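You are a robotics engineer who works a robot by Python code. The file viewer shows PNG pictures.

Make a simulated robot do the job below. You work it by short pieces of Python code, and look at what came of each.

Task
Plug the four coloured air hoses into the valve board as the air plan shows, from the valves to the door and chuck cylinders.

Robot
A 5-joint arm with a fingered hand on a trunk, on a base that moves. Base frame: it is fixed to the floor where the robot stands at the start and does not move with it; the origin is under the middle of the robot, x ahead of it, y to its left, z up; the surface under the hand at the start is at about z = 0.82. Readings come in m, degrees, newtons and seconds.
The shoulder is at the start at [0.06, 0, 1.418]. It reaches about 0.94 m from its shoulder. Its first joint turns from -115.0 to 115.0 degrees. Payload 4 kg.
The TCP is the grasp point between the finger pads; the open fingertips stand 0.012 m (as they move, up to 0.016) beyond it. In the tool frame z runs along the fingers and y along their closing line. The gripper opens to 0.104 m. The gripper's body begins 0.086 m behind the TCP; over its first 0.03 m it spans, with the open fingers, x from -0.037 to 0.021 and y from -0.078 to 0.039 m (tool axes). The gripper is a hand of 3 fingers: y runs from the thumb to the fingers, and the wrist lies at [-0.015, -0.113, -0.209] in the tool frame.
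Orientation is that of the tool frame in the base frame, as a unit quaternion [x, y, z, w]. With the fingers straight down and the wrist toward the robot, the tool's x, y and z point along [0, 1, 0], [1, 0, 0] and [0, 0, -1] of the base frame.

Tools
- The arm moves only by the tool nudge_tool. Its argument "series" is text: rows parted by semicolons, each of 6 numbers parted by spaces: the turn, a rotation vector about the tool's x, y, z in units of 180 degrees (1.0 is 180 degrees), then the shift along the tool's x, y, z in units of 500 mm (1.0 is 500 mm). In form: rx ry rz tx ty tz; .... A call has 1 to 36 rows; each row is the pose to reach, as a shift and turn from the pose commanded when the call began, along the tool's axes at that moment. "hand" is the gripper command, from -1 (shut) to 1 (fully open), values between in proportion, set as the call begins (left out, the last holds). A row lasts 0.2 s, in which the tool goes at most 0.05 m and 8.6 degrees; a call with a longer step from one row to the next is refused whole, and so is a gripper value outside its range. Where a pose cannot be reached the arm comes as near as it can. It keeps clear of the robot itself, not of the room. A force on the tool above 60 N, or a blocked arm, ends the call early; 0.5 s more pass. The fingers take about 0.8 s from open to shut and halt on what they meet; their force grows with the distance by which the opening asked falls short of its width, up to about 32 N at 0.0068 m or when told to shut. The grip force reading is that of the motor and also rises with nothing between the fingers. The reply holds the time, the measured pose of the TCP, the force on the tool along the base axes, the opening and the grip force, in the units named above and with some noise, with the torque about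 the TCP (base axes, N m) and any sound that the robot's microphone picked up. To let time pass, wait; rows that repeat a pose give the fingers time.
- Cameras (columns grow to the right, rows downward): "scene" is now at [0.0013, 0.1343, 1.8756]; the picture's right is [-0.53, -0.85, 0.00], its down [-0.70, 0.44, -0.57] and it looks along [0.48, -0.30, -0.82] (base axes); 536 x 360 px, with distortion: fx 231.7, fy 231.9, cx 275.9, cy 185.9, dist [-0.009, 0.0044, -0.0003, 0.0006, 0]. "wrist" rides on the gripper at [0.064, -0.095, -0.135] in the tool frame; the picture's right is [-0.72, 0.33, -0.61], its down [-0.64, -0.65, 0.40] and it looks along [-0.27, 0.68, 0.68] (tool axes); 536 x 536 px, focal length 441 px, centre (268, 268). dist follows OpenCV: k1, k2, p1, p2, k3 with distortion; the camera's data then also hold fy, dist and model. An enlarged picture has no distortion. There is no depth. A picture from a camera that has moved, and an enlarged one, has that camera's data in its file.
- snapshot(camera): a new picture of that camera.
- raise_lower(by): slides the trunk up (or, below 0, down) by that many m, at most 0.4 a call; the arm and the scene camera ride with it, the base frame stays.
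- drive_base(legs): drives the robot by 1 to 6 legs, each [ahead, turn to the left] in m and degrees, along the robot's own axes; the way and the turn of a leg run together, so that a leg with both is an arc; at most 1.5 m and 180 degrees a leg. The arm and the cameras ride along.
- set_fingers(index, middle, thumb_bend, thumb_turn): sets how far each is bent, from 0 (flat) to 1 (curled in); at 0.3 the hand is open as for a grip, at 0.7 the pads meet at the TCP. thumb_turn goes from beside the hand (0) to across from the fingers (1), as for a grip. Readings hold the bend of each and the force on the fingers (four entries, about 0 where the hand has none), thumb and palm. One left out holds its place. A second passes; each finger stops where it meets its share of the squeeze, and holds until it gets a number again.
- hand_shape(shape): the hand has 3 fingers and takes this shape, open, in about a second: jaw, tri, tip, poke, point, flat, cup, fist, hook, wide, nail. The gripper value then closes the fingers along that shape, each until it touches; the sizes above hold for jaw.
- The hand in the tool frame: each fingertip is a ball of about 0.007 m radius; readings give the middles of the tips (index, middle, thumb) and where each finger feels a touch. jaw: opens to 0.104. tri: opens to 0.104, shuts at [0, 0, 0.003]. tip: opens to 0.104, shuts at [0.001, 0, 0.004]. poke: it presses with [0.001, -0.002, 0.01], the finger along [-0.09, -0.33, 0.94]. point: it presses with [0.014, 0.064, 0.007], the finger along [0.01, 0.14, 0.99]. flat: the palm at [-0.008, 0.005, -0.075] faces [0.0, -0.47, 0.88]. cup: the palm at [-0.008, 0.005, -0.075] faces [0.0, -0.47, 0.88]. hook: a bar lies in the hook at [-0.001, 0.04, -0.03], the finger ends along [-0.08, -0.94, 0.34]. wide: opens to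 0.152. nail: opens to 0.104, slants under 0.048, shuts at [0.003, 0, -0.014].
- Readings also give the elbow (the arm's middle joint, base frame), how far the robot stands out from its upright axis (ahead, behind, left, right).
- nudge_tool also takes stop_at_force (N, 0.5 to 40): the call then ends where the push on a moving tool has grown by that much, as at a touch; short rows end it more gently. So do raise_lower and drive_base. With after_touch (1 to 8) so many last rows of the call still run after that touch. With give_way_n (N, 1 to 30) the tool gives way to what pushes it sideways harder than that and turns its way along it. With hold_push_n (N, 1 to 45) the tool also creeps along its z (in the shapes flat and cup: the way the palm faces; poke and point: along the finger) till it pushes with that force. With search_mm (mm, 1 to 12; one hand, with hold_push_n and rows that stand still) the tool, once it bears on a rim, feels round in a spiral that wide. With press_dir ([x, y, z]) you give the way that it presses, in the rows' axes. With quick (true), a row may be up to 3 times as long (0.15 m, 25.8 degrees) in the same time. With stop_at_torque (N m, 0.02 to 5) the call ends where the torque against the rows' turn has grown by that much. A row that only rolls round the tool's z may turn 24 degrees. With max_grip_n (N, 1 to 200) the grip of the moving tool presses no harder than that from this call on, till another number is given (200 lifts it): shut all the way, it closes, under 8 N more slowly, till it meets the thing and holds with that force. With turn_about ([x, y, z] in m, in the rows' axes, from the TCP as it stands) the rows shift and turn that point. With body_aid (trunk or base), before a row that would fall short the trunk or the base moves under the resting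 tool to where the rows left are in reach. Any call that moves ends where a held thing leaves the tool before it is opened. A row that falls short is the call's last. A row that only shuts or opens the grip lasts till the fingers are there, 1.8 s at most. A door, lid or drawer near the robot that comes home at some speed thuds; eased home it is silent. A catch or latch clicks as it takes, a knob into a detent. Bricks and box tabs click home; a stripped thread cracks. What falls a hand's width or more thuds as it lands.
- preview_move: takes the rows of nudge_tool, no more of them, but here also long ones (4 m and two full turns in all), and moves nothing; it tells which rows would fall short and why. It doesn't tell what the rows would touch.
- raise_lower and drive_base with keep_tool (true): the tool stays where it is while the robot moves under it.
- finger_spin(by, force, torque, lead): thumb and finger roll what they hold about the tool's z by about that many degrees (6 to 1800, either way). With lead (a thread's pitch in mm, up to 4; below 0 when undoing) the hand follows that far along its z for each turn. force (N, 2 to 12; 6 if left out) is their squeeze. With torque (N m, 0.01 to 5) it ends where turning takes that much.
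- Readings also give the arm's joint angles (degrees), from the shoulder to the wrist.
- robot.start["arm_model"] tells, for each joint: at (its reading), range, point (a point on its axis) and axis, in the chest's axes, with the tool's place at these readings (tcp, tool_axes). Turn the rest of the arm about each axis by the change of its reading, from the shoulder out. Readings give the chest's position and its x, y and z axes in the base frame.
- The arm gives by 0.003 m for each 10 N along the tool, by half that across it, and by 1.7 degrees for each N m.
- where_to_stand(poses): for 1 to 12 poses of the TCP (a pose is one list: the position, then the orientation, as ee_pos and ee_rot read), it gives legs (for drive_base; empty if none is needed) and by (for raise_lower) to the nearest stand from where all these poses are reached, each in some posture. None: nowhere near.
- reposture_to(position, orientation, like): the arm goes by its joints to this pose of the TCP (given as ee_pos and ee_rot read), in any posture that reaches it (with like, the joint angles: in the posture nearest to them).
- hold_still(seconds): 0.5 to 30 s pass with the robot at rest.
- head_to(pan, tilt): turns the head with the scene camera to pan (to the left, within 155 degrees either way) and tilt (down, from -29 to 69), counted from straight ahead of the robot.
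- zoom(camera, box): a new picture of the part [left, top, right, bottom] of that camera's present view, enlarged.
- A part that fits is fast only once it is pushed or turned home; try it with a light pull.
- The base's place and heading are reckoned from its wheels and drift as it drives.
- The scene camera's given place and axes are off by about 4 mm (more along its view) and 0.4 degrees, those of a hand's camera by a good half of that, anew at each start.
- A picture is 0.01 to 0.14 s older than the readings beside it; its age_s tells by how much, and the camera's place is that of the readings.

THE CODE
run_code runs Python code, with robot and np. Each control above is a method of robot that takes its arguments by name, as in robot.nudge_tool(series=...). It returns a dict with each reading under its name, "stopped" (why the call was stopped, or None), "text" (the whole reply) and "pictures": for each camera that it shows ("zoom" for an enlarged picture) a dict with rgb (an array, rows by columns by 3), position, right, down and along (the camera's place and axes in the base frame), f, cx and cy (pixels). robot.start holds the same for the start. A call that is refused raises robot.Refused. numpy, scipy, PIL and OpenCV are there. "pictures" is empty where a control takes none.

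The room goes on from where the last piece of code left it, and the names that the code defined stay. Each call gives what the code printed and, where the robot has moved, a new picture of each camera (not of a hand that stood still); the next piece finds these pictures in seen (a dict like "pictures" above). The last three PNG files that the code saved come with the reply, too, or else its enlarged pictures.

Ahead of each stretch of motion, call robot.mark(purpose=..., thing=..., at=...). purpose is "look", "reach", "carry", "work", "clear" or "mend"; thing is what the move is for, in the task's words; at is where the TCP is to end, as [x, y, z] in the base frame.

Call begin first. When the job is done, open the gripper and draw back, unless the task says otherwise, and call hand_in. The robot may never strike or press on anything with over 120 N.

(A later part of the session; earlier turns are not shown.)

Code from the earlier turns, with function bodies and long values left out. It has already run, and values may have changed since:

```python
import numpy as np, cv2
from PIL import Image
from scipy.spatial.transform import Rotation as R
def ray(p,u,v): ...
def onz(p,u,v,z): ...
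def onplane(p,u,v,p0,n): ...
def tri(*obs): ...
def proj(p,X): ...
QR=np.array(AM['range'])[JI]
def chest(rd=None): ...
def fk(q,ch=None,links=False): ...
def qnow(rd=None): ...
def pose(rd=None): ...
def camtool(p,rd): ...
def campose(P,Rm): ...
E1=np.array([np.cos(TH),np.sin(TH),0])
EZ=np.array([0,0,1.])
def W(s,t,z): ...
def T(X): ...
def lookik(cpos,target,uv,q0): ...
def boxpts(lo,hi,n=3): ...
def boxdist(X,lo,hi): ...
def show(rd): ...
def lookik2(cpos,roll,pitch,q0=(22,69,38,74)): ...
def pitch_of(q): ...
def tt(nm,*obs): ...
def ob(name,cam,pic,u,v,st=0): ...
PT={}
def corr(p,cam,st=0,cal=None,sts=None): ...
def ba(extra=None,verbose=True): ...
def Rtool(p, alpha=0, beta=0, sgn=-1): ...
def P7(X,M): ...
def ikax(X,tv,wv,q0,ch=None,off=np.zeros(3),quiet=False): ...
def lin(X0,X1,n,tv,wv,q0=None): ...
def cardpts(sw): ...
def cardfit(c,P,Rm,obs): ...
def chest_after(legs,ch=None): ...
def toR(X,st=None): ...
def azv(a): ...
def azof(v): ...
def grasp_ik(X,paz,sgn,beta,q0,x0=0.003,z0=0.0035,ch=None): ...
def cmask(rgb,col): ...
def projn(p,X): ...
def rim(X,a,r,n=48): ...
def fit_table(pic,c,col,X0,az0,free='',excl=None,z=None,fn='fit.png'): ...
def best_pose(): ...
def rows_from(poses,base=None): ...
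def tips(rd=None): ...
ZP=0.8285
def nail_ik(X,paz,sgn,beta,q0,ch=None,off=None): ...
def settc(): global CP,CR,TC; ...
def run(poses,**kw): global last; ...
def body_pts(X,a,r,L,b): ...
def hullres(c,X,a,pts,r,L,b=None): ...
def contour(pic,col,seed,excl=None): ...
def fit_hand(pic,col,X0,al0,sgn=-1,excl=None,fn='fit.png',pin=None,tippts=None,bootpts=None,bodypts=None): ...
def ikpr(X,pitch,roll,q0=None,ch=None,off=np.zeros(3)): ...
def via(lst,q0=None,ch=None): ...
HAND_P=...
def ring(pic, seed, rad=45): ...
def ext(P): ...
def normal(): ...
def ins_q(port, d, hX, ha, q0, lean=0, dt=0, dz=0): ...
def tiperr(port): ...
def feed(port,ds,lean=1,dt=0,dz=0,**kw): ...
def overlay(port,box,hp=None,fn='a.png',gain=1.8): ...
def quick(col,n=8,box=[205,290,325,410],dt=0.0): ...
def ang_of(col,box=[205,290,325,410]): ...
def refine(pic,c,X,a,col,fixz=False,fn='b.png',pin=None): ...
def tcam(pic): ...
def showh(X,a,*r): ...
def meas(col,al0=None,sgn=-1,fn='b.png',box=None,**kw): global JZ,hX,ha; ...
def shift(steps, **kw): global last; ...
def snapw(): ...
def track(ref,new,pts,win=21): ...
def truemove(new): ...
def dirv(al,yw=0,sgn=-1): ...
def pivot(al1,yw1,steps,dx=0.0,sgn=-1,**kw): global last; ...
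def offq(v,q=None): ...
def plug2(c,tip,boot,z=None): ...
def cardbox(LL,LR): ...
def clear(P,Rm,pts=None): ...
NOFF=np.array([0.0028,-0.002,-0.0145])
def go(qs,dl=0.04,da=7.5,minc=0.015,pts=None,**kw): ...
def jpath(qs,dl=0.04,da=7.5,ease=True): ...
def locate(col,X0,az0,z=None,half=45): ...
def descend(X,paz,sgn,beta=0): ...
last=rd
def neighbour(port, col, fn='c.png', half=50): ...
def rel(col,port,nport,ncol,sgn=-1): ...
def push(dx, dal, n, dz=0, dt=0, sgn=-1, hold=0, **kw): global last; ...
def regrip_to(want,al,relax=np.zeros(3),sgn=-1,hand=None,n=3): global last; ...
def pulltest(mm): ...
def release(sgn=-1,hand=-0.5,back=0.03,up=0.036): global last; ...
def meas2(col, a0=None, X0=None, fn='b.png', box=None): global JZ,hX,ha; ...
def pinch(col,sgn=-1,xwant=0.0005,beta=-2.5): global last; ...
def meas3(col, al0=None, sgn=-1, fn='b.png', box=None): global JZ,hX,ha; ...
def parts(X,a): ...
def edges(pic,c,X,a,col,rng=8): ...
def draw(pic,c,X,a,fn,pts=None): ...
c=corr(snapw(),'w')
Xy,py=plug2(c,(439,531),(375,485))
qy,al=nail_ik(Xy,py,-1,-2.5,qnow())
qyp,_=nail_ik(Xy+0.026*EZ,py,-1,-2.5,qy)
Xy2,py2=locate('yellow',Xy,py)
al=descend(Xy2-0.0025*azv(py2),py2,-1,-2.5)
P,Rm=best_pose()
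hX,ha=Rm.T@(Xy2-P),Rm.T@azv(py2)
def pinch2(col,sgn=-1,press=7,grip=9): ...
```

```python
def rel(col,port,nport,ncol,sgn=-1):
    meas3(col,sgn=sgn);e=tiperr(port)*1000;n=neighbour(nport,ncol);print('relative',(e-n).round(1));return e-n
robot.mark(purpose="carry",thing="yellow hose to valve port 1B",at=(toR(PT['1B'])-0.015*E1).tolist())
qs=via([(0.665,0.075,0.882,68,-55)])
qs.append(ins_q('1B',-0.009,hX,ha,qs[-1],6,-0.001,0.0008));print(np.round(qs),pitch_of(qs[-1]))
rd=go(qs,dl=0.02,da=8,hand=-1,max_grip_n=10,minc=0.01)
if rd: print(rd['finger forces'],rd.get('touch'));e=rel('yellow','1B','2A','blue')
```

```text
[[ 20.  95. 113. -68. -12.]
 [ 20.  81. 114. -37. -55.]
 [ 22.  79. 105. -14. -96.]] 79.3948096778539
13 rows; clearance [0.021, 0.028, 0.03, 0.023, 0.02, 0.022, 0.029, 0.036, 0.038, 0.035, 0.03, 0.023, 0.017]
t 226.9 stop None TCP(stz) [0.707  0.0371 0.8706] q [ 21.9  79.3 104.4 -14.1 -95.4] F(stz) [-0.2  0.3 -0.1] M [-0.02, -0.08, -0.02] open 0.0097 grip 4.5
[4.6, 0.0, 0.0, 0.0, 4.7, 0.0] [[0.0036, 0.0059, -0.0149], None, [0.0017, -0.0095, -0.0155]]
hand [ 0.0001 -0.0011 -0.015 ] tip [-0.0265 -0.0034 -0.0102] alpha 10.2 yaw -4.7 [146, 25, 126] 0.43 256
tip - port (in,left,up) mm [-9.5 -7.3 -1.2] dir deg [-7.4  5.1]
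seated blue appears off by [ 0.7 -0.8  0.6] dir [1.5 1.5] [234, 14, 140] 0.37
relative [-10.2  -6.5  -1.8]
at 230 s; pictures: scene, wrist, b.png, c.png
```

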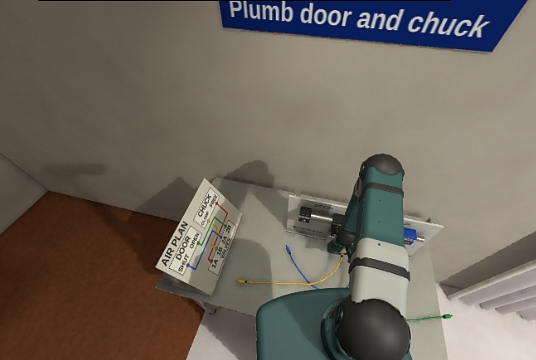

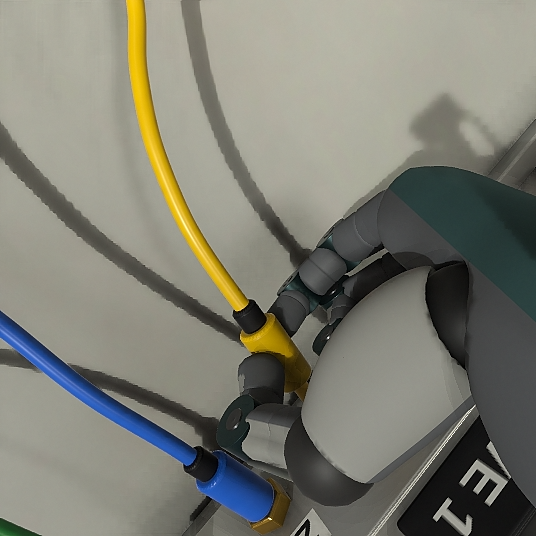

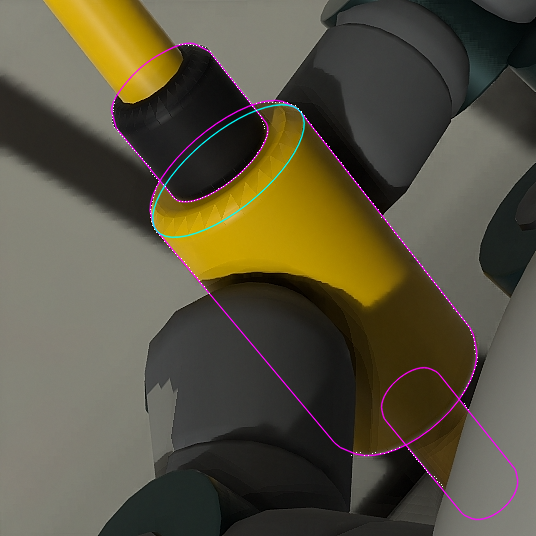

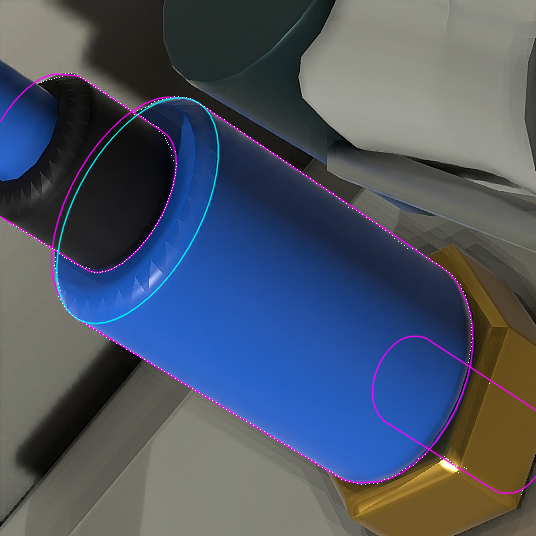

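```python
q=ins_q('1B',-0.003,hX,ha,qnow(),4.5,-0.0011,0.0008)
rd=run([fk(x) for x in jpath([qnow(),q],dl=0.004,da=3)]+[fk(q)]*2)
e=rel('yellow','1B','2A','blue');print(rd['finger forces'],rd.get('touch'))
```

```text
t 233.5 stop None TCP(stz) [0.7147 0.0407 0.8724] q [  21.1   79.   103.8  -12.6 -102. ] F(stz) [-0.7  0.7 -0.7] M [-0.02, 0.0, -0.09] open 0.0106 grip 5.1
hand [-0.0002 -0.0014 -0.015 ] tip [-0.0262 -0.0046 -0.0081] alpha 14.8 yaw -6.8 [140, 34, 128] 0.49 251
tip - port (in,left,up) mm [-2.6 -1.6  1.3] dir deg [-4.5  2.1]
seated blue appears off by [0.5 0.1 2. ] dir [1.5 1.5] [243, 18, 148] 0.42
relative [-3.1 -1.8 -0.7]
[5.8, 0.0, 0.1, 0.0, 5.7, 0.1] [[0.0042, 0.0058, -0.0138], None, [0.0021, -0.0091, -0.015]]
at 236 s; pictures: scene, wrist, b.png, c.png
```

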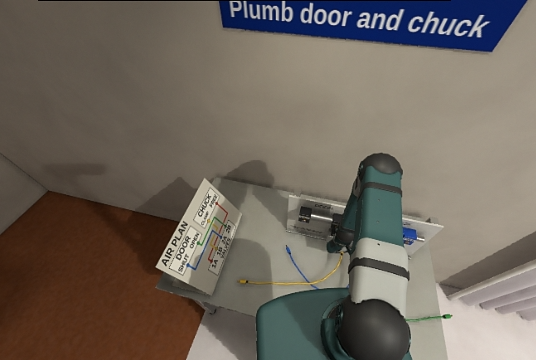

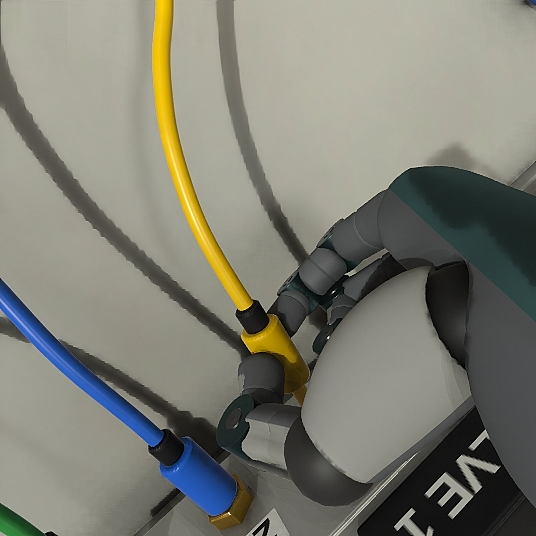

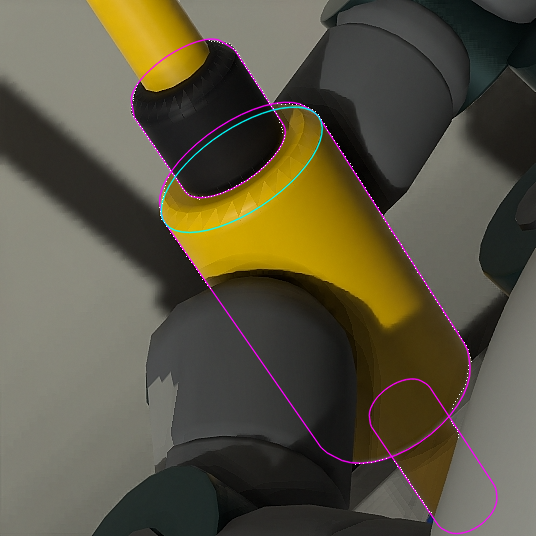

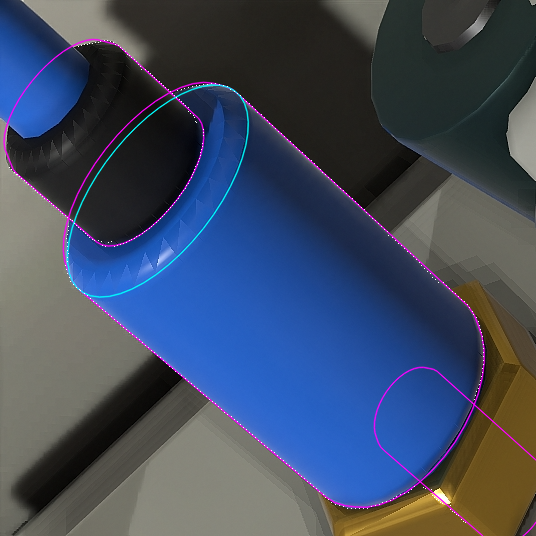

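```python
def rel(col,port,nport,ncol,sgn=-1):
    meas2(col);e=tiperr(port)*1000;n=neighbour(nport,ncol);print('relative',(e-n).round(1));return e-n
meas2('yellow');e=tiperr('1B')*1000-np.array([0.5,0.1,2.0]);print(e)
robot.mark(purpose="work",thing="yellow hose plug into valve port 1B",at=fk(ins_q('1B',0.013,hX,ha,qnow()))[0].tolist())
l,u=-e[1]-0.1,-e[2]
rd=shift([(0.3,l,u)]+[(k,l,u) for k in (1.5,2.7,3.9,5.1,6.3,7.5,8.7)],stop_at_force=3.5)
e=rel('yellow','1B','2A','blue');overlay('1B',[260,345,340,425],(hX,ha));print(rd.get('touch'))
```

```text
hand [-0.0005 -0.0015 -0.0147] tip [-0.0263 -0.0046 -0.0068] alpha 16.9 yaw -6.6 [139, 35, 129] 0.51
tip - port (in,left,up) mm [-2.2 -2.3  0.3] dir deg [-5.7  0.4]
[-2.712  -2.442  -1.6861]
t 243.3 stop stopped in row 8: the force on the tool changed by as much as was asked; the commanded pose now lies on the row's line, as far along as the tool got TCP(stz) [0.7204 0.0425 0.8763] q [  20.8   78.7  103.2  -11.7 -101.7] F(stz) [-1.3 -1.4  0. ] M [0.0, -0.03, -0.04] open 0.0092 grip 8.4
[8.7, 0.0, 0.0, 0.0, 9.3, 0.0] []
hand [-0.0003 -0.0012 -0.0148] tip [-0.0259 -0.004  -0.006 ] alpha 18.8 yaw -5.9 [132, 35, 128] 0.42
tip - port (in,left,up) mm [ 3.4 -1.3  2.4] dir deg [-6.3 -1.5]
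seated blue appears off by [ 0.6 -0.6  2.9] dir [1.5 1.6] [241, 11, 142] 0.36
relative [ 2.8 -0.7 -0.5]
[[0.0038, 0.0068, -0.0138], None, [0.002, -0.0078, -0.015]]
at 243 s; pictures: scene, wrist, b.png, c.png, a.png
```

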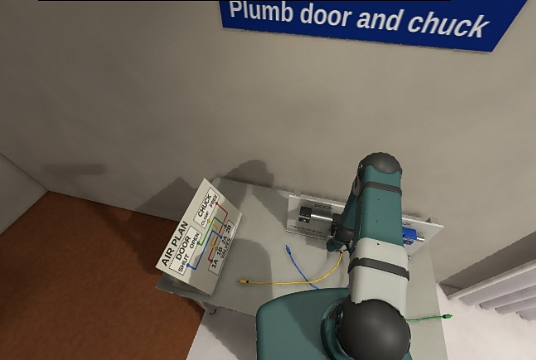

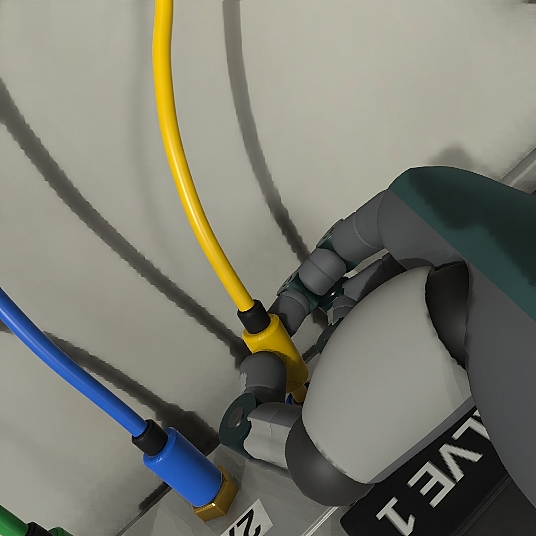

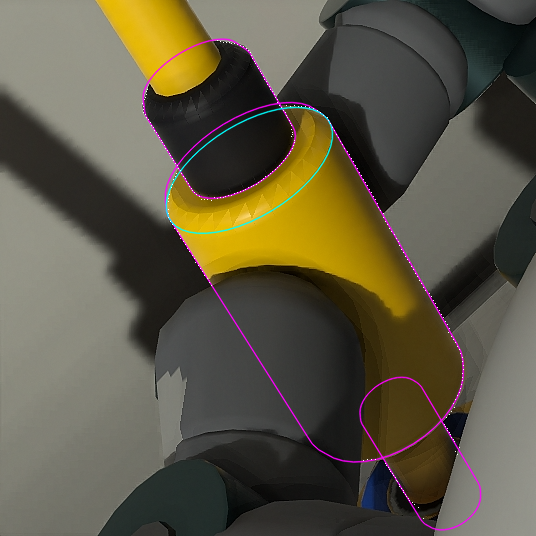

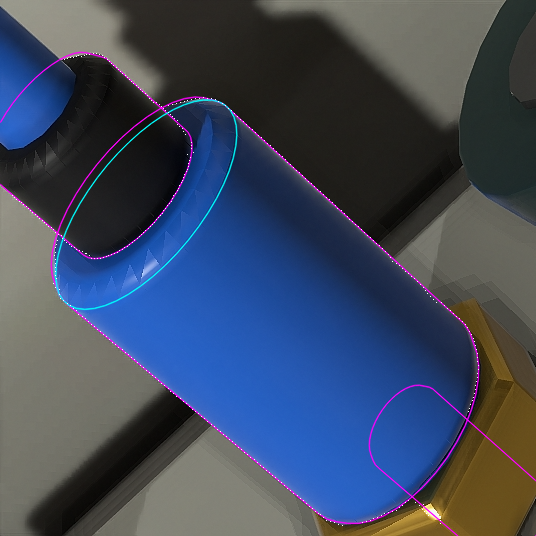

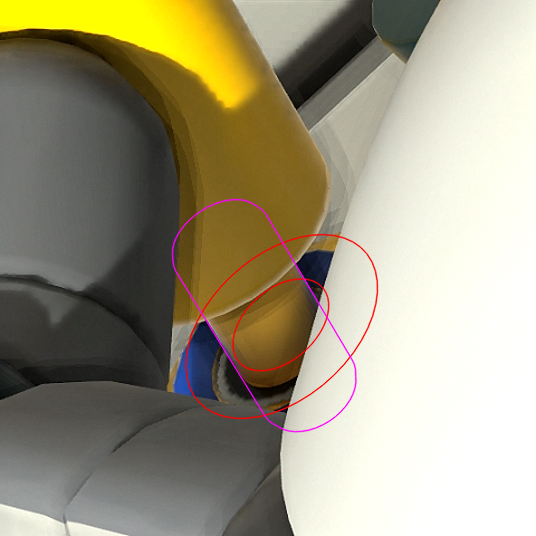

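```python
import inspect
robot.mark(purpose='work',thing='yellow hose plug into port 1B',at=toR(PT['1B']).tolist())
rd=push(0.0,1,3,dz=-0.7,dt=-3,hold=1)
rel('yellow','1B','2A','blue')
```

```text
hand lean 13.7 -1.8
t 244.2 stop None TCP(stz) [0.7203 0.039  0.8754] q [  21.2   78.9  103.6  -13.2 -103.1] F(stz) [-2.4  0.5 -0.2] M [-0.01, 0.01, 0.02] open 0.0095 grip 4.7
[6.4, 0.0, 0.0, 0.1, 5.8, 0.0] [[0.0045, 0.0068, -0.0139], None, [0.0024, -0.0077, -0.015]] []
hand [-0.0005 -0.0008 -0.0148] tip [-0.0267 -0.0023 -0.008 ] alpha 14.5 yaw -3.1 [139, 24, 127] 0.37
tip - port (in,left,up) mm [ 3.7 -0.7  2.2] dir deg [-0.4  1. ]
seated blue appears off by [ 0.9 -0.1  2.7] dir [1.7 1.6] [244, 11, 149] 0.33
relative [ 2.8 -0.5 -0.5]
at 244 s; pictures: scene, wrist, b.png, c.png
```

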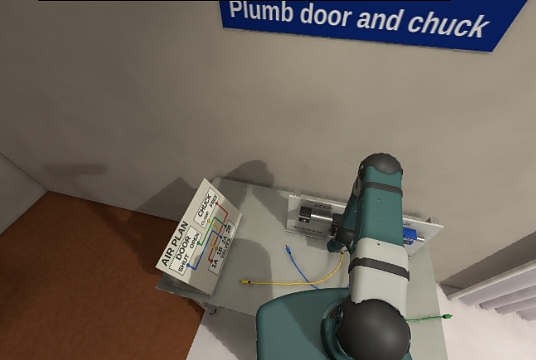

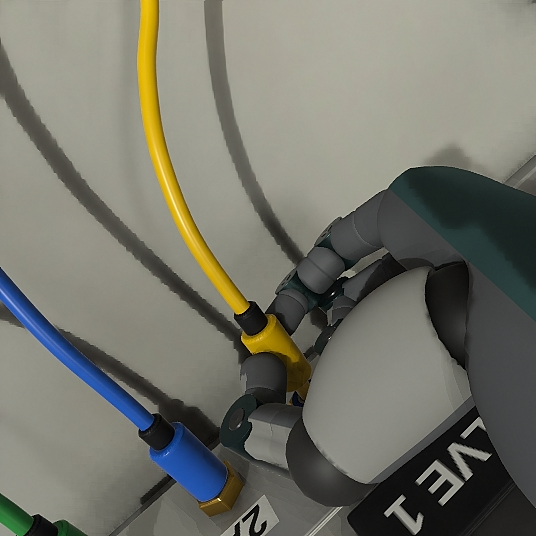

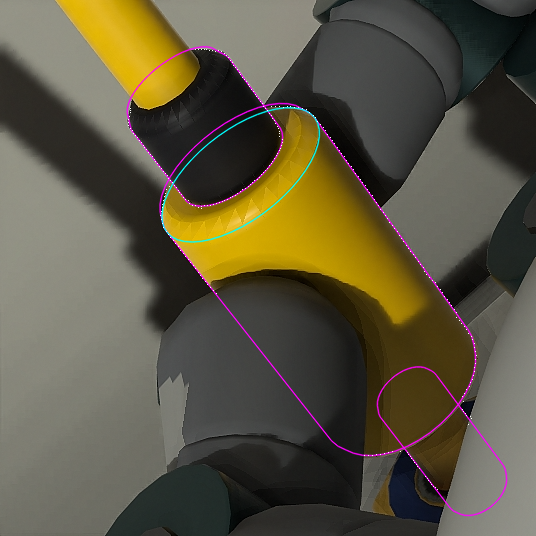

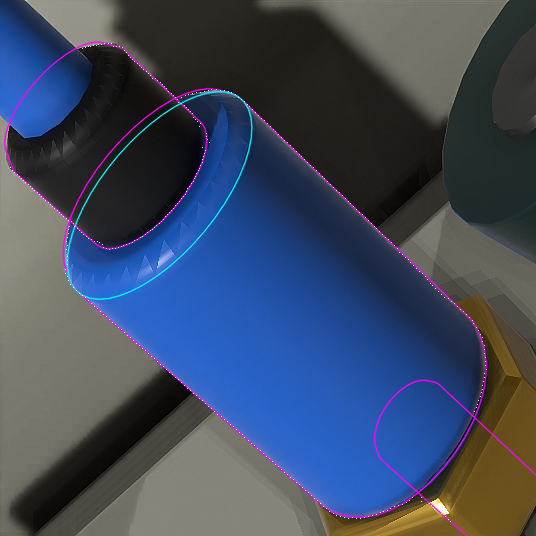

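```python
rd=push(7,8,6,hand=-1,max_grip_n=22,stop_at_force=16)
rel('yellow','1B','2A','blue')
```

```text
hand lean 15.1 -2.2
t 245.8 stop None TCP(stz) [0.7273 0.04   0.8752] q [  21.    79.7  106.1  -22.5 -108. ] F(stz) [-6.6 -1.  -2.7] M [0.0, -0.03, -0.01] open 0.0082 grip 22.3
[20.9, 0.1, 0.0, 0.1, 21.1, 0.1] [[0.0028, 0.0057, -0.0127], None, [0.0011, -0.0085, -0.0139]] []
hand [ 0.0007 -0.0016 -0.0155] tip [-0.0243 -0.0033 -0.005 ] alpha 22.5 yaw -3.6 [131, 31, 129] 0.53
tip - port (in,left,up) mm [ 7.9 -1.   3.4] dir deg [-0.9  1.2]
seated blue appears off by [ 0.8 -0.3  3. ] dir [1.5 1.5] [229, 9, 163] 0.45
relative [ 7.1 -0.8  0.4]
at 246 s; pictures: scene, wrist, b.png, c.png
```

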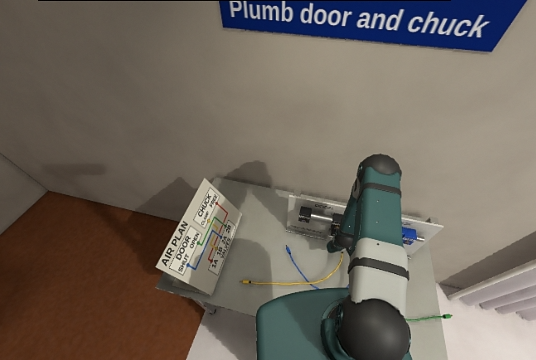

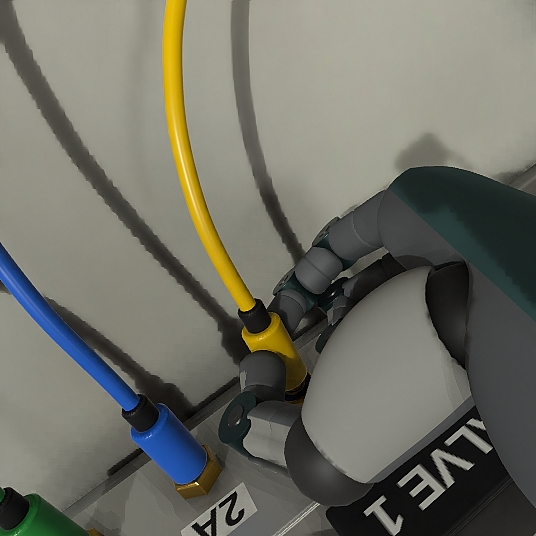

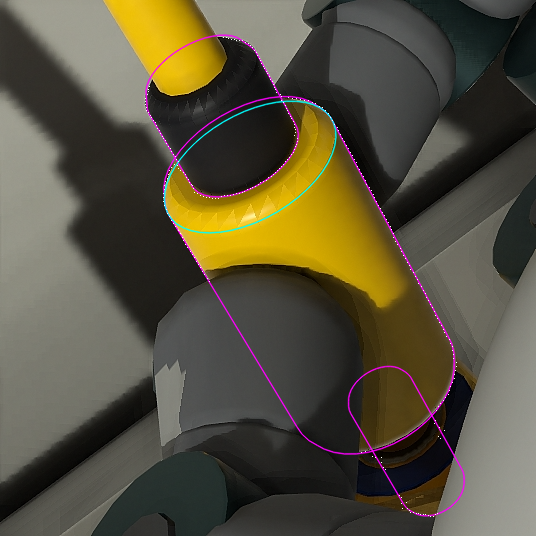

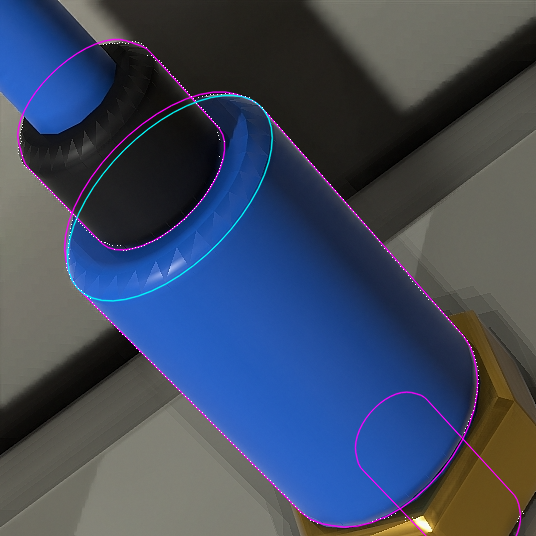

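```python
rd=push(12,2,6,dz=-0.5,stop_at_force=12)
print(rd['text'][-400:])
rel('yellow','1B','2A','blue')
```

```text
hand lean 22.9 -2.1
t 247.4 stop None TCP(stz) [0.7346 0.0404 0.8745] q [  20.9   80.2  105.2  -23.5 -109.2] F(stz) [-16.6  -5.    1.6] M [0.07, -0.11, 0.11] open 0.009 grip 21.7
[20.6, 0.0, 0.1, 0.0, 25.5, 0.0] [[0.0038, 0.0058, -0.0133], None, [0.0048, -0.0085, -0.0147]] ['heard: snap']
3.5, -109.2]
elbow: [0.6693, -0.0261, 1.4539]
joints allow a turn about the tool's z of: [0.0, 0.0]
trunk travel left (down, up): [-0.948, 0.042]
robot x, y, heading: [0.2748, 0.0258, 9.9]
stands out: [0.463, 0.286, 0.326, 0.326]
chest position: [0.2719, 0.024, 1.4329]
chest axes: [[0.9844, 0.176, 0.0015], [-0.176, 0.9844, -0.0002], [-0.0015, -0.0001, 1.0]]
head pan, tilt: [-4.9, 52.0]
heard: snap
hand [ 0.0029 -0.0019 -0.0166] tip [-0.0219 -0.0043 -0.0057] alpha 23.8 yaw -5.1 [134, 29, 127] 0.52
tip - port (in,left,up) mm [12.8 -1.4  2.2] dir deg [-1.6  2.6]
seated blue appears off by [ 0.6 -0.6  1.7] dir [1.4 1.5] [240, 9, 152] 0.5
relative [12.2 -0.8  0.5]
at 247 s; pictures: scene, wrist, b.png, c.png
```

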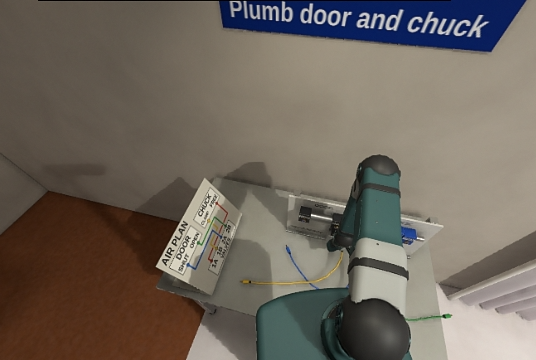

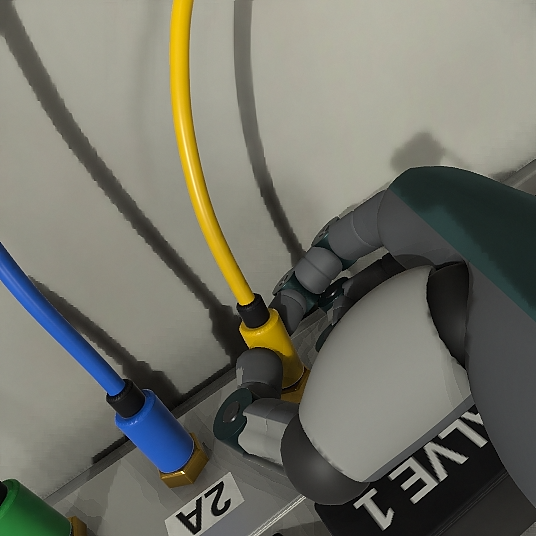

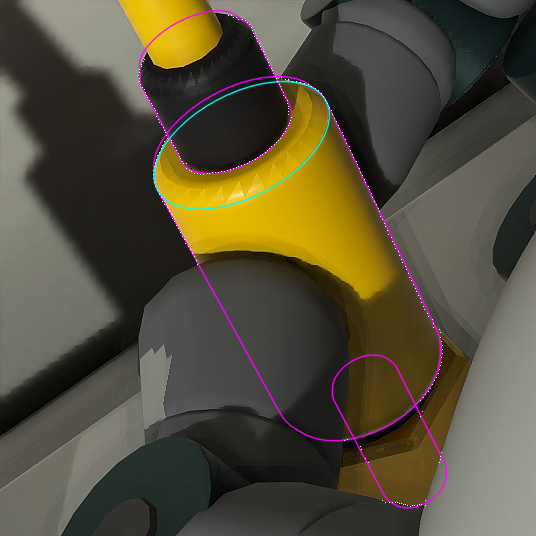

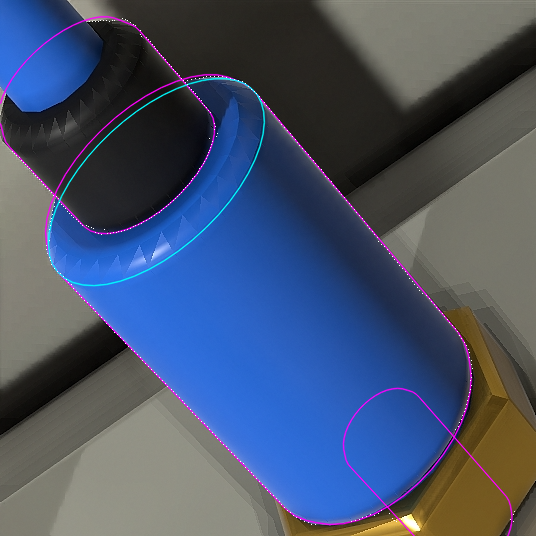

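```python
rd=pulltest(14)
rel('yellow','1B','2A','blue')
```

```text
t 248.7 stop None TCP(stz) [0.7334 0.0418 0.8754] q [  21.    80.2  106.4  -25.2 -109.1] F(stz) [ 5.9 -2.4  1.8] M [0.07, 0.04, -0.1] open 0.0082 grip 21.5
[18.7, 0.1, 0.0, 0.0, 22.7, 0.0] ['mean force: [4.61, -3.05, 1.37]']
hand [ 0.0003 -0.0017 -0.0154] tip [-0.0245 -0.0036 -0.0045] alpha 23.7 yaw -4.0 [131, 31, 129] 0.6
tip - port (in,left,up) mm [13.2 -0.8  2.8] dir deg [-0.8  2.6]
seated blue appears off by [ 1.  -0.1  2.4] dir [1.5 1.5] [239, 9, 165] 0.5
relative [12.2 -0.7  0.5]
at 249 s; pictures: scene, wrist, b.png, c.png
```

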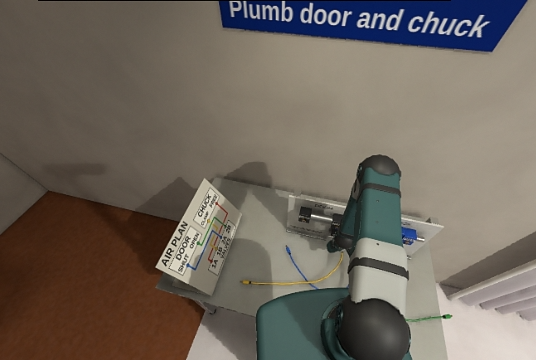

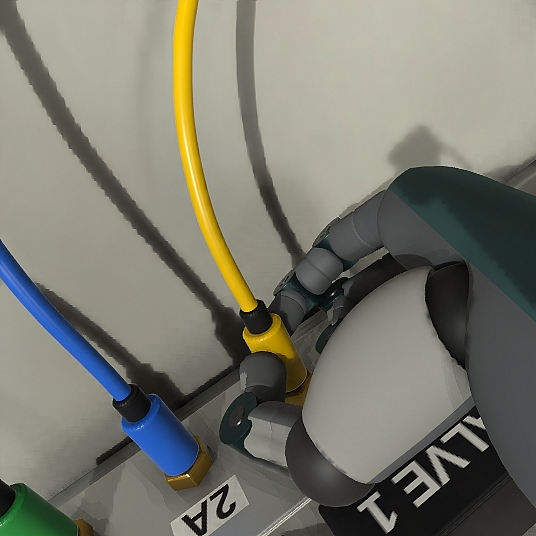

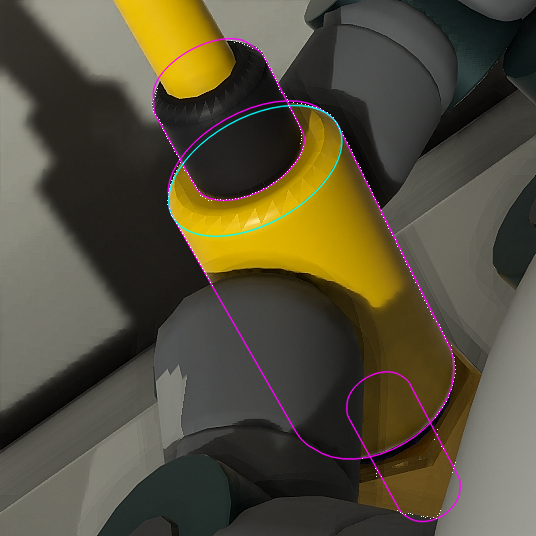

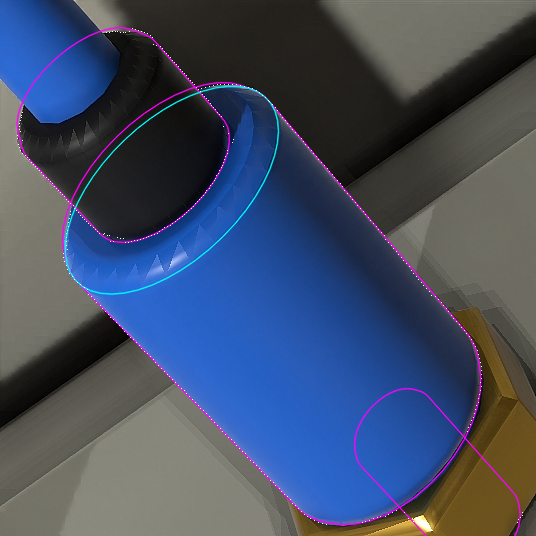

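```python
robot.mark(purpose='clear',thing='yellow hose plug in 1B',at=W(0.70,0.04,0.92).tolist())
rd=release()
print(T(chest()[0]),T(fk(qnow(),links=True)[2][1]))
```

```text
t 251.4 stop None TCP(stz) [0.682  0.0627 0.9098] q [  17.8   74.8  119.   -32.3 -105.8] F(stz) [ 0.9 -0.4 -0.3] M [-0.01, 0.04, 0.01] open 0.0271 grip 0.0
[0.2667 0.0693 1.4353] [0.3232 0.0894 1.4354]
at 251 s; pictures: scene, wrist
```

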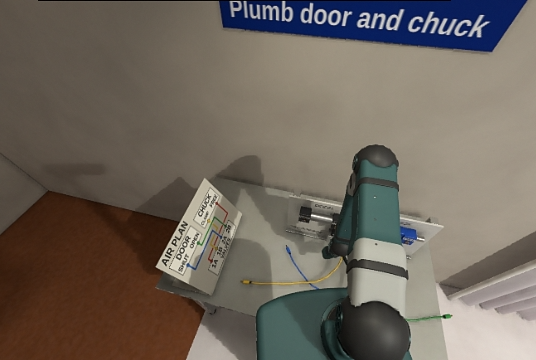

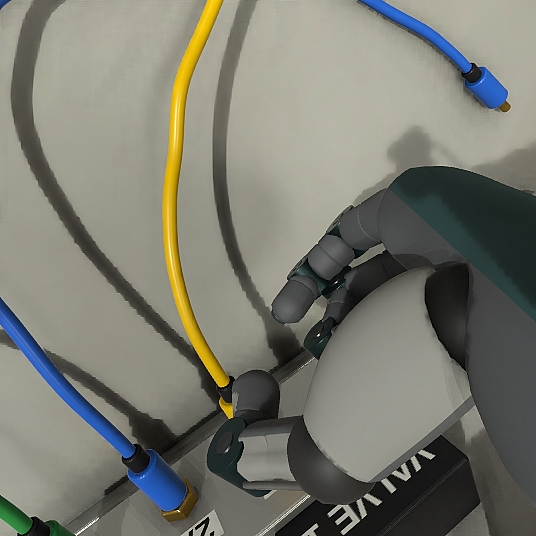

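```python
print(QR, NOFF, HAND_P.shape)
def ch_at(s,t,head,z=1.435):
    # shoulder at (s,t), heading in table degrees
    hv=azv(head);p=W(s,t,z)-hv*0.06;h=np.arctan2(hv[1],hv[0]);return p,R.from_rotvec([0,0,h]).as_matrix()
def tilt_about(Rm,w):
    y=Rm[:,1];return np.degrees(np.arcsin(y[2]))
qi=qnow();Xr=W(0.463,-0.195,ZP)
print('now',tilt_about(fk(qi)[1],None))
for s in (0.0,0.08,0.16):
  for t in (-0.25,-0.15,-0.08,0.0):
    ch=ch_at(s,t,10)
    q,al=nail_ik(Xr,-82.5,-1,-2.5,np.array([-20,70,130,-30,0.]),ch)
    q2=ikax(toR(PT['1A'])-normal()*0.0145,dirv(22),normal(),np.array([10,60,80,0,-100.]),ch,off=np.array([0.002,-0.0015,-0.015]),quiet=True)
    P,Rm=fk(q2,ch)
    print((s,t),'pick',q.round(0),round(al,1),'ins',q2.round(0),'ytilt',round(tilt_about(Rm,None),1),'err',np.linalg.norm(P+Rm@[0.002,-0.0015,-0.015]-toR(PT['1A'])+normal()*0.0145).round(4),clear(P,Rm,HAND_P))
```

```text
[[-112.  112.]
 [ -18.  155.]
 [   2.  147.]
 [-115.  115.]
 [-172.  172.]] [ 0.0028 -0.002  -0.0145] (216, 3)
now -39.772468595647915
(0.0, -0.25) pick [  5.  94.  90. -44.  -3.] 2.2 ins [-17. 111.  12.  19. -73.] ytilt -19.6 err 0.0782 {'board': 0.111, 'cyl': 0.092, 'valve': 0.07, 'table': 0.084, 'card': 0.452}
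(0.0, -0.15) pick [ 17.  94.  91. -46. -18.] 11.5 ins [-11. 111.  12.  25. -82.] ytilt -27.1 err 0.0564 {'board': 0.095, 'cyl': 0.079, 'valve': 0.055, 'table': 0.072, 'card': 0.432}
(0.0, -0.08) pick [ 24.  95.  89. -47. -28.] 18.5 ins [ -6. 111.  12.  28. -88.] ytilt -31.1 err 0.0452 {'board': 0.087, 'cyl': 0.068, 'valve': 0.047, 'table': 0.065, 'card': 0.422}
(0.0, 0.0) pick [ 32.  96.  85. -48. -39.] 27.1 ins [  0. 111.  12.  31. -94.] ytilt -34.7 err 0.0365 {'board': 0.08, 'cyl': 0.058, 'valve': 0.041, 'table': 0.059, 'card': 0.411}
(0.08, -0.25) pick [  4.  95. 102. -56.  -2.] 1.4 ins [-20. 112.  12.  27. -71.] ytilt -23.6 err 0.0331 {'board': 0.075, 'cyl': 0.054, 'valve': 0.034, 'table': 0.063, 'card': 0.434}
(0.08, -0.15) pick [ 18.  95. 102. -59. -19.] 12.6 ins [-13. 112.  12.  34. -80.] ytilt -30.3 err 0.0127 {'board': 0.06, 'cyl': 0.033, 'valve': 0.019, 'table': 0.052, 'card': 0.415}
(0.08, -0.08) pick [ 27.  96. 100. -61. -31.] 21.0 ins [ -7. 112.  12.  37. -86.] ytilt -33.4 err 0.0019 {'board': 0.051, 'cyl': 0.017, 'valve': 0.01, 'table': 0.045, 'card': 0.406}
(0.08, 0.0) pick [ 36.  98.  96. -63. -44.] 31.7 ins [ -1. 102.  34.  27. -93.] ytilt -35.8 err 0.0 {'board': 0.049, 'cyl': 0.015, 'valve': 0.008, 'table': 0.043, 'card': 0.401}
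(0.16, -0.25) pick [  3.  99. 111. -69.  -1.] 0.4 ins [-23. 105.  26.  28. -69.] ytilt -27.5 err 0.0 {'board': 0.049, 'cyl': 0.019, 'valve': 0.008, 'table': 0.047, 'card': 0.415}
(0.16, -0.15) pick [ 20. 100. 111. -72. -22.] 14.2 ins [-16.  93.  53.  15. -77.] ytilt -30.6 err 0.0 {'board': 0.049, 'cyl': 0.016, 'valve': 0.008, 'table': 0.046, 'card': 0.41}
(0.16, -0.08) pick [ 30. 101. 108. -75. -36.] 24.8 ins [-10.  90.  62.  10. -83.] ytilt -32.8 err 0.0 {'board': 0.049, 'cyl': 0.015, 'valve': 0.008, 'table': 0.045, 'card': 0.406}
(0.16, 0.0) pick [ 41. 103. 103. -79. -51.] 38.8 ins [ -2.  88.  68.   7. -91.] ytilt -35.3 err 0.0 {'board': 0.049, 'cyl': 0.015, 'valve': 0.008, 'table': 0.043, 'card': 0.402}
at 251 s; pictures: none, as the robot has not moved
```

```python
p0=robot.start['pictures']['scene'];p1=robot.snapshot(camera='scene')['pictures']['scene']
def grid(p,z=0.0):
    im=cv2.resize(p['rgb'],None,fx=2,fy=2,interpolation=cv2.INTER_CUBIC).copy()
    for s in np.arange(-0.4,0.81,0.2):
        for t in np.arange(-1.0,1.01,0.2):
            X=W(s,t,z)
            if (X-p['position'])@p['along']<0.1: continue
            u,v=proj(p,X)*2
            if 0<=u<im.shape[1] and 0<=v<im.shape[0]:
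                cv2.circle(im,(int(u),int(v)),2,(255,0,0),-1);cv2.putText(im,'%.1f,%.1f'%(s,t),(int(u)+3,int(v)),0,0.33,(255,255,0),1)
    return im
Image.fromarray(grid(p0)).save('a.png');Image.fromarray(grid(p1)).save('b.png')
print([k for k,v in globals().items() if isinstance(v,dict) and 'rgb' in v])
```

```text
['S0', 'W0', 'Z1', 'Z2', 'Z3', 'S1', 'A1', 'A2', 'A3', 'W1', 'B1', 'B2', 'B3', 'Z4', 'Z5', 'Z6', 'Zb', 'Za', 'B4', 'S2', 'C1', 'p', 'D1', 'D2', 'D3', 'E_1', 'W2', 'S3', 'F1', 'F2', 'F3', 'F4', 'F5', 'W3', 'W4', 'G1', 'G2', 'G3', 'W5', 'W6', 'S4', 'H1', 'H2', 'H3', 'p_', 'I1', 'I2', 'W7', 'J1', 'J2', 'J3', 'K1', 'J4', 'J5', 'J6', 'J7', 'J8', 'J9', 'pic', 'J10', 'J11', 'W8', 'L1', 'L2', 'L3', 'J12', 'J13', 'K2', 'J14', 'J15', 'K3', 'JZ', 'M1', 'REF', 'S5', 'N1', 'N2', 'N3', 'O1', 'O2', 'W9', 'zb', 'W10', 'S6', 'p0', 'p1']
at 251 s; pictures: a.png, b.png
```

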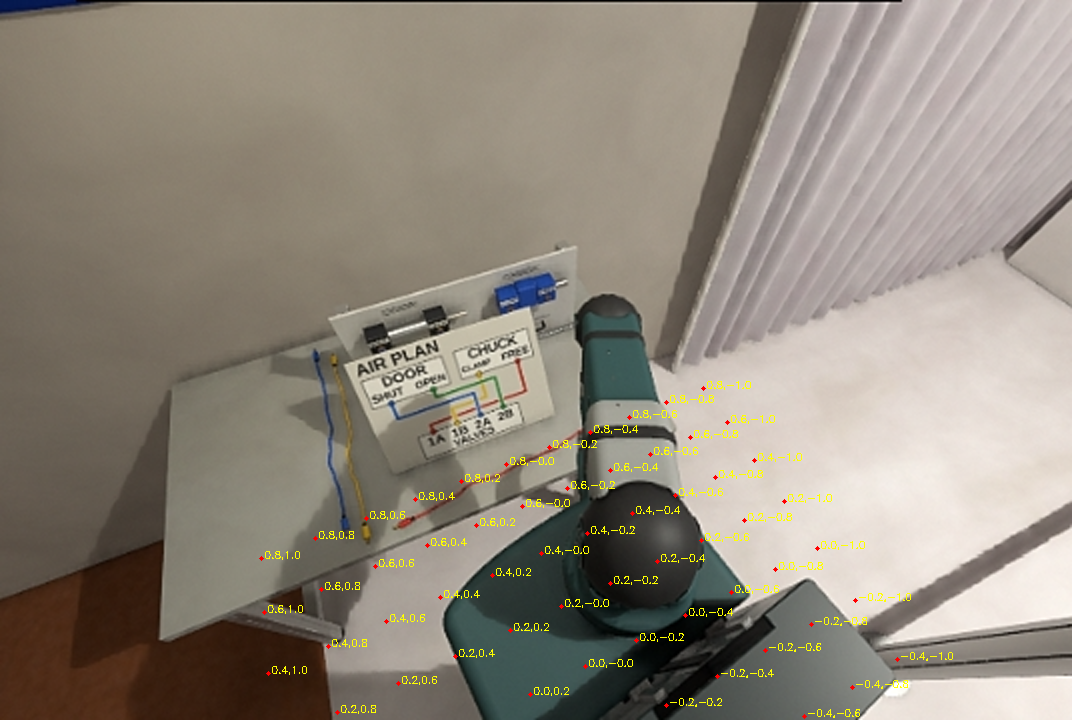

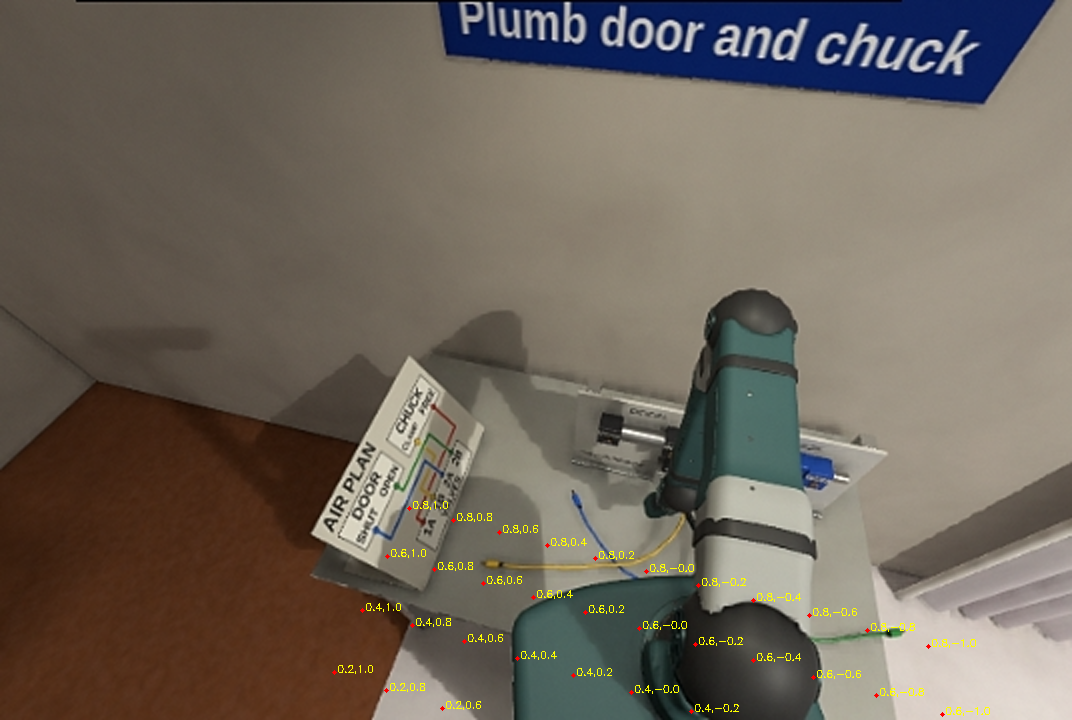

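```python
def base_clear(legs,n=30):
    out=[];ch=chest()
    for d,a in legs:
        for k in np.linspace(0,1,n):
            c=chest_after([(d*k,a*k)],ch)
            for L in [(0.43,-0.32),(0.43,0.76)]:
                v=c[1].T@(W(*L,0)-c[0]);out.append(np.hypot(max(abs(v[0])-0.286,0),max(abs(v[1])-0.326,0))-0.025)
        ch=chest_after([(d,a)],ch)
    return round(min(out),3)
Xg=W(0.566,-0.40,0.825)
for r,th in [(0.36,60),(0.36,70),(0.34,70),(0.38,60),(0.38,66)]:
  legs=[(-r*np.radians(th),th)];c=chest_after(legs)
  print(r,th,'chest',T(c[0]).round(3),'clear',base_clear(legs))
  for z in (1.435,1.25):
    ch=(np.r_[c[0][:2],z],c[1])
    q,al=nail_ik(Xr,-82.5,-1,-2.5,np.array([80,70,130,-30,0.]),ch)
    o=np.array([0.002,-0.0015,-0.015])
    q2=ikax(toR(PT['1A'])-normal()*0.01,dirv(22),normal(),np.array([60,60,80,0,-80.]),ch,off=o,quiet=True)
    q3=ikax(Xg,dirv(10),azv(-70),np.array([100,60,80,0,-40.]),ch,off=o,quiet=True)
    P,Rm=fk(q2,ch)
    print('  ',z,'pick',q.round(0),round(al,1),'ins',q2.round(0),'err',np.linalg.norm(P+Rm@o-toR(PT['1A'])+normal()*0.01).round(4),'green',q3.round(0),round(tilt_about(fk(q3,ch)[1],0)))
```

```text
0.36 60 chest [ 0.033 -0.204  1.435] clear 0.06
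   1.435 pick [ 87.  94.  97. -53. -19.] 12.5 ins [ 58. 111.  12.  29. -81.] err 0.033 green [104. 107.  34.  28. -50.] -29
   1.25 pick [ 87.  63. 126. -50. -19.] 12.5 ins [ 58.  88.  27.  46. -82.] err 0.0 green [104.  72.  73.  23. -50.] -29
0.36 70 chest [ 0.027 -0.267  1.435] clear 0.053
   1.435 pick [ 90.  94.  95. -49. -10.] 6.1 ins [ 64. 111.  12.  24. -76.] err 0.0543 green [109. 104.  42.  22. -44.] -27
   1.25 pick [ 90.  62. 124. -46. -10.] 6.1 ins [ 64.  96.  12.  48. -77.] err 0.0141 green [109.  70.  77.  20. -44.] -27
0.34 70 chest [ 0.04  -0.248  1.435] clear 0.039
   1.435 pick [ 92.  94.  97. -52. -12.] 8.0 ins [ 65. 111.  12.  27. -78.] err 0.0428 green [111. 103.  44.  21. -47.] -28
   1.25 pick [ 92.  62. 126. -49. -12.] 8.0 ins [ 65.  96.  12.  51. -79.] err 0.0053 green [111.  70.  78.  20. -47.] -28
0.38 60 chest [ 0.02  -0.22   1.435] clear 0.07
   1.435 pick [ 85.  94.  96. -51. -17.] 10.8 ins [ 57. 111.  12.  27. -80.] err 0.043 green [103. 109.  30.  29. -49.] -29
   1.25 pick [ 85.  62. 125. -48. -17.] 10.8 ins [ 57.  96.  12.  51. -81.] err 0.0051 green [103.  73.  72.  24. -49.] -29
0.38 66 chest [ 0.015 -0.259  1.435] clear 0.068
   1.435 pick [ 87.  94.  94. -48. -11.] 6.9 ins [ 61. 111.  12.  24. -77.] err 0.0573 green [105. 106.  36.  26. -45.] -28
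   1.25 pick [ 87.  62. 123. -45. -11.] 6.9 ins [ 61.  96.  12.  47. -78.] err 0.0164 green [105.  72.  74.  22. -45.] -28
at 251 s; pictures: none, as the robot has not moved
```

```python
for n in ['S0','S1','S2','S3','S4','S5','S6']:
    p=globals()[n];print(n,T(np.array(p['position'])).round(2),round(azof(np.array(p['along']))),round(np.degrees(np.arcsin(-p['along'][2]))))
legs=[(-0.36,30),(0,-70),(0.12,0)];c=chest_after(legs);print(T(c[0]),base_clear(legs))
o=np.array([0.002,-0.0015,-0.015])
for z in (1.435,1.33,1.25):
    ch=(np.r_[c[0][:2],z],c[1])
    q,al=nail_ik(Xr,-82.5,-1,-2.5,np.array([-20,70,130,-30,0.]),ch)
    q2=ikax(toR(PT['1A'])-normal()*0.01,dirv(22),normal(),np.array([-40,60,80,0,-80.]),ch,off=o,quiet=True)
    q3=ikax(Xg,dirv(10),azv(-70),np.array([0,60,80,0,-40.]),ch,off=o,quiet=True)
    q4=ikax(toR(PT['OPEN'])-normal()*0.01,dirv(10),normal(),np.array([-40,60,80,0,-80.]),ch,off=o,quiet=True)
    P,Rm=fk(q2,ch)
    print('  ',z,'pick',q.round(0),round(al,1),'ins',q2.round(0),clear(P,Rm,HAND_P),'green',q3.round(0),round(tilt_about(fk(q3,ch)[1],0)),'OPEN',q4.round(0),clear(*fk(q4,ch),HAND_P))
```

```text
S0 [-0.02  0.13  1.88] -23 55
S1 [-0.01  0.17  1.88] 4 52
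S2 [-0.01  0.17  1.88] 4 52
S3 [-0.01  0.17  1.88] 4 52
S4 [0.22 0.23 1.88] 15 52
S5 [0.23 0.23 1.9 ] 15 52
S6 [0.23 0.23 1.9 ] 15 52
[ 0.0858 -0.1743  1.4353] 0.036
   1.435 pick [-18.  98. 109. -67. -12.] 7.7 ins [-49. 103.  31.  26. -74.] {'board': 0.045, 'cyl': 0.013, 'valve': 0.004, 'table': 0.046, 'card': 0.412} green [  4.  92.  74.   2. -50.] -29 OPEN [-49.  86.  39.  45. -68.] {'board': 0.036, 'cyl': 0.0, 'valve': 0.059, 'table': 0.18, 'card': 0.455}
   1.33 pick [-18.  81. 128. -69. -12.] 7.7 ins [-49.  81.  57.  22. -74.] {'board': 0.045, 'cyl': 0.013, 'valve': 0.004, 'table': 0.046, 'card': 0.412} green [  4.  74.  92.   2. -50.] -29 OPEN [-49.  71.  52.  48. -68.] {'board': 0.036, 'cyl': 0.0, 'valve': 0.059, 'table': 0.18, 'card': 0.455}
   1.25 pick [-18.  66. 140. -67. -12.] 7.7 ins [-49.  70.  67.  24. -74.] {'board': 0.045, 'cyl': 0.013, 'valve': 0.004, 'table': 0.046, 'card': 0.412} green [  4.  62. 101.   6. -50.] -29 OPEN [-49.  63.  54.  54. -68.] {'board': 0.036, 'cyl': 0.0, 'valve': 0.059, 'table': 0.18, 'card': 0.455}
at 251 s; pictures: none, as the robot has not moved
```

```python
ch=(c[0],c[1])
qpre,al=nail_ik(Xr+0.13*EZ,-82.5,-1,-2.5,np.array([-20,70,130,-30,0.]),ch);print(qpre,T(fk(qpre)[0]))
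robot.mark(purpose='clear',thing='yellow hose plug in 1B',at=fk(qpre)[0].tolist())
q0=qnow();qm=ikpr(W(0.635,0.085,0.975),pitch_of(q0),-95,q0,off=NOFF);print(qm)
rd=go([q0,qm,qpre],hand=-0.48)
if rd:
    robot.mark(purpose='look',thing='floor behind the base',at=last['ee_pos'])
    rd=robot.head_to(pan=150,tilt=58);last=rd
    Image.fromarray(grid(robot.snapshot(camera='scene')['pictures']['scene'])).save('a.png')
```

```text
[-18.4702  76.5819 132.1429 -68.8614 -11.9429] [0.5742 0.2946 0.9446]
[ 14.8582  65.7822 131.6548 -35.937  -95.    ]
12 rows; clearance [0.072, 0.093, 0.094, 0.085, 0.077, 0.072, 0.073, 0.079, 0.091, 0.109, 0.129, 0.128]
t 254.4 stop None TCP(stz) [0.5745 0.2949 0.9432] q [-18.5  76.5 132.  -68.3 -11.9] F(stz) [-0.8 -0.4 -0.1] M [-0.02, 0.0, 0.01] open 0.0271 grip 0.1
at 257 s; pictures: scene, wrist, a.png
```

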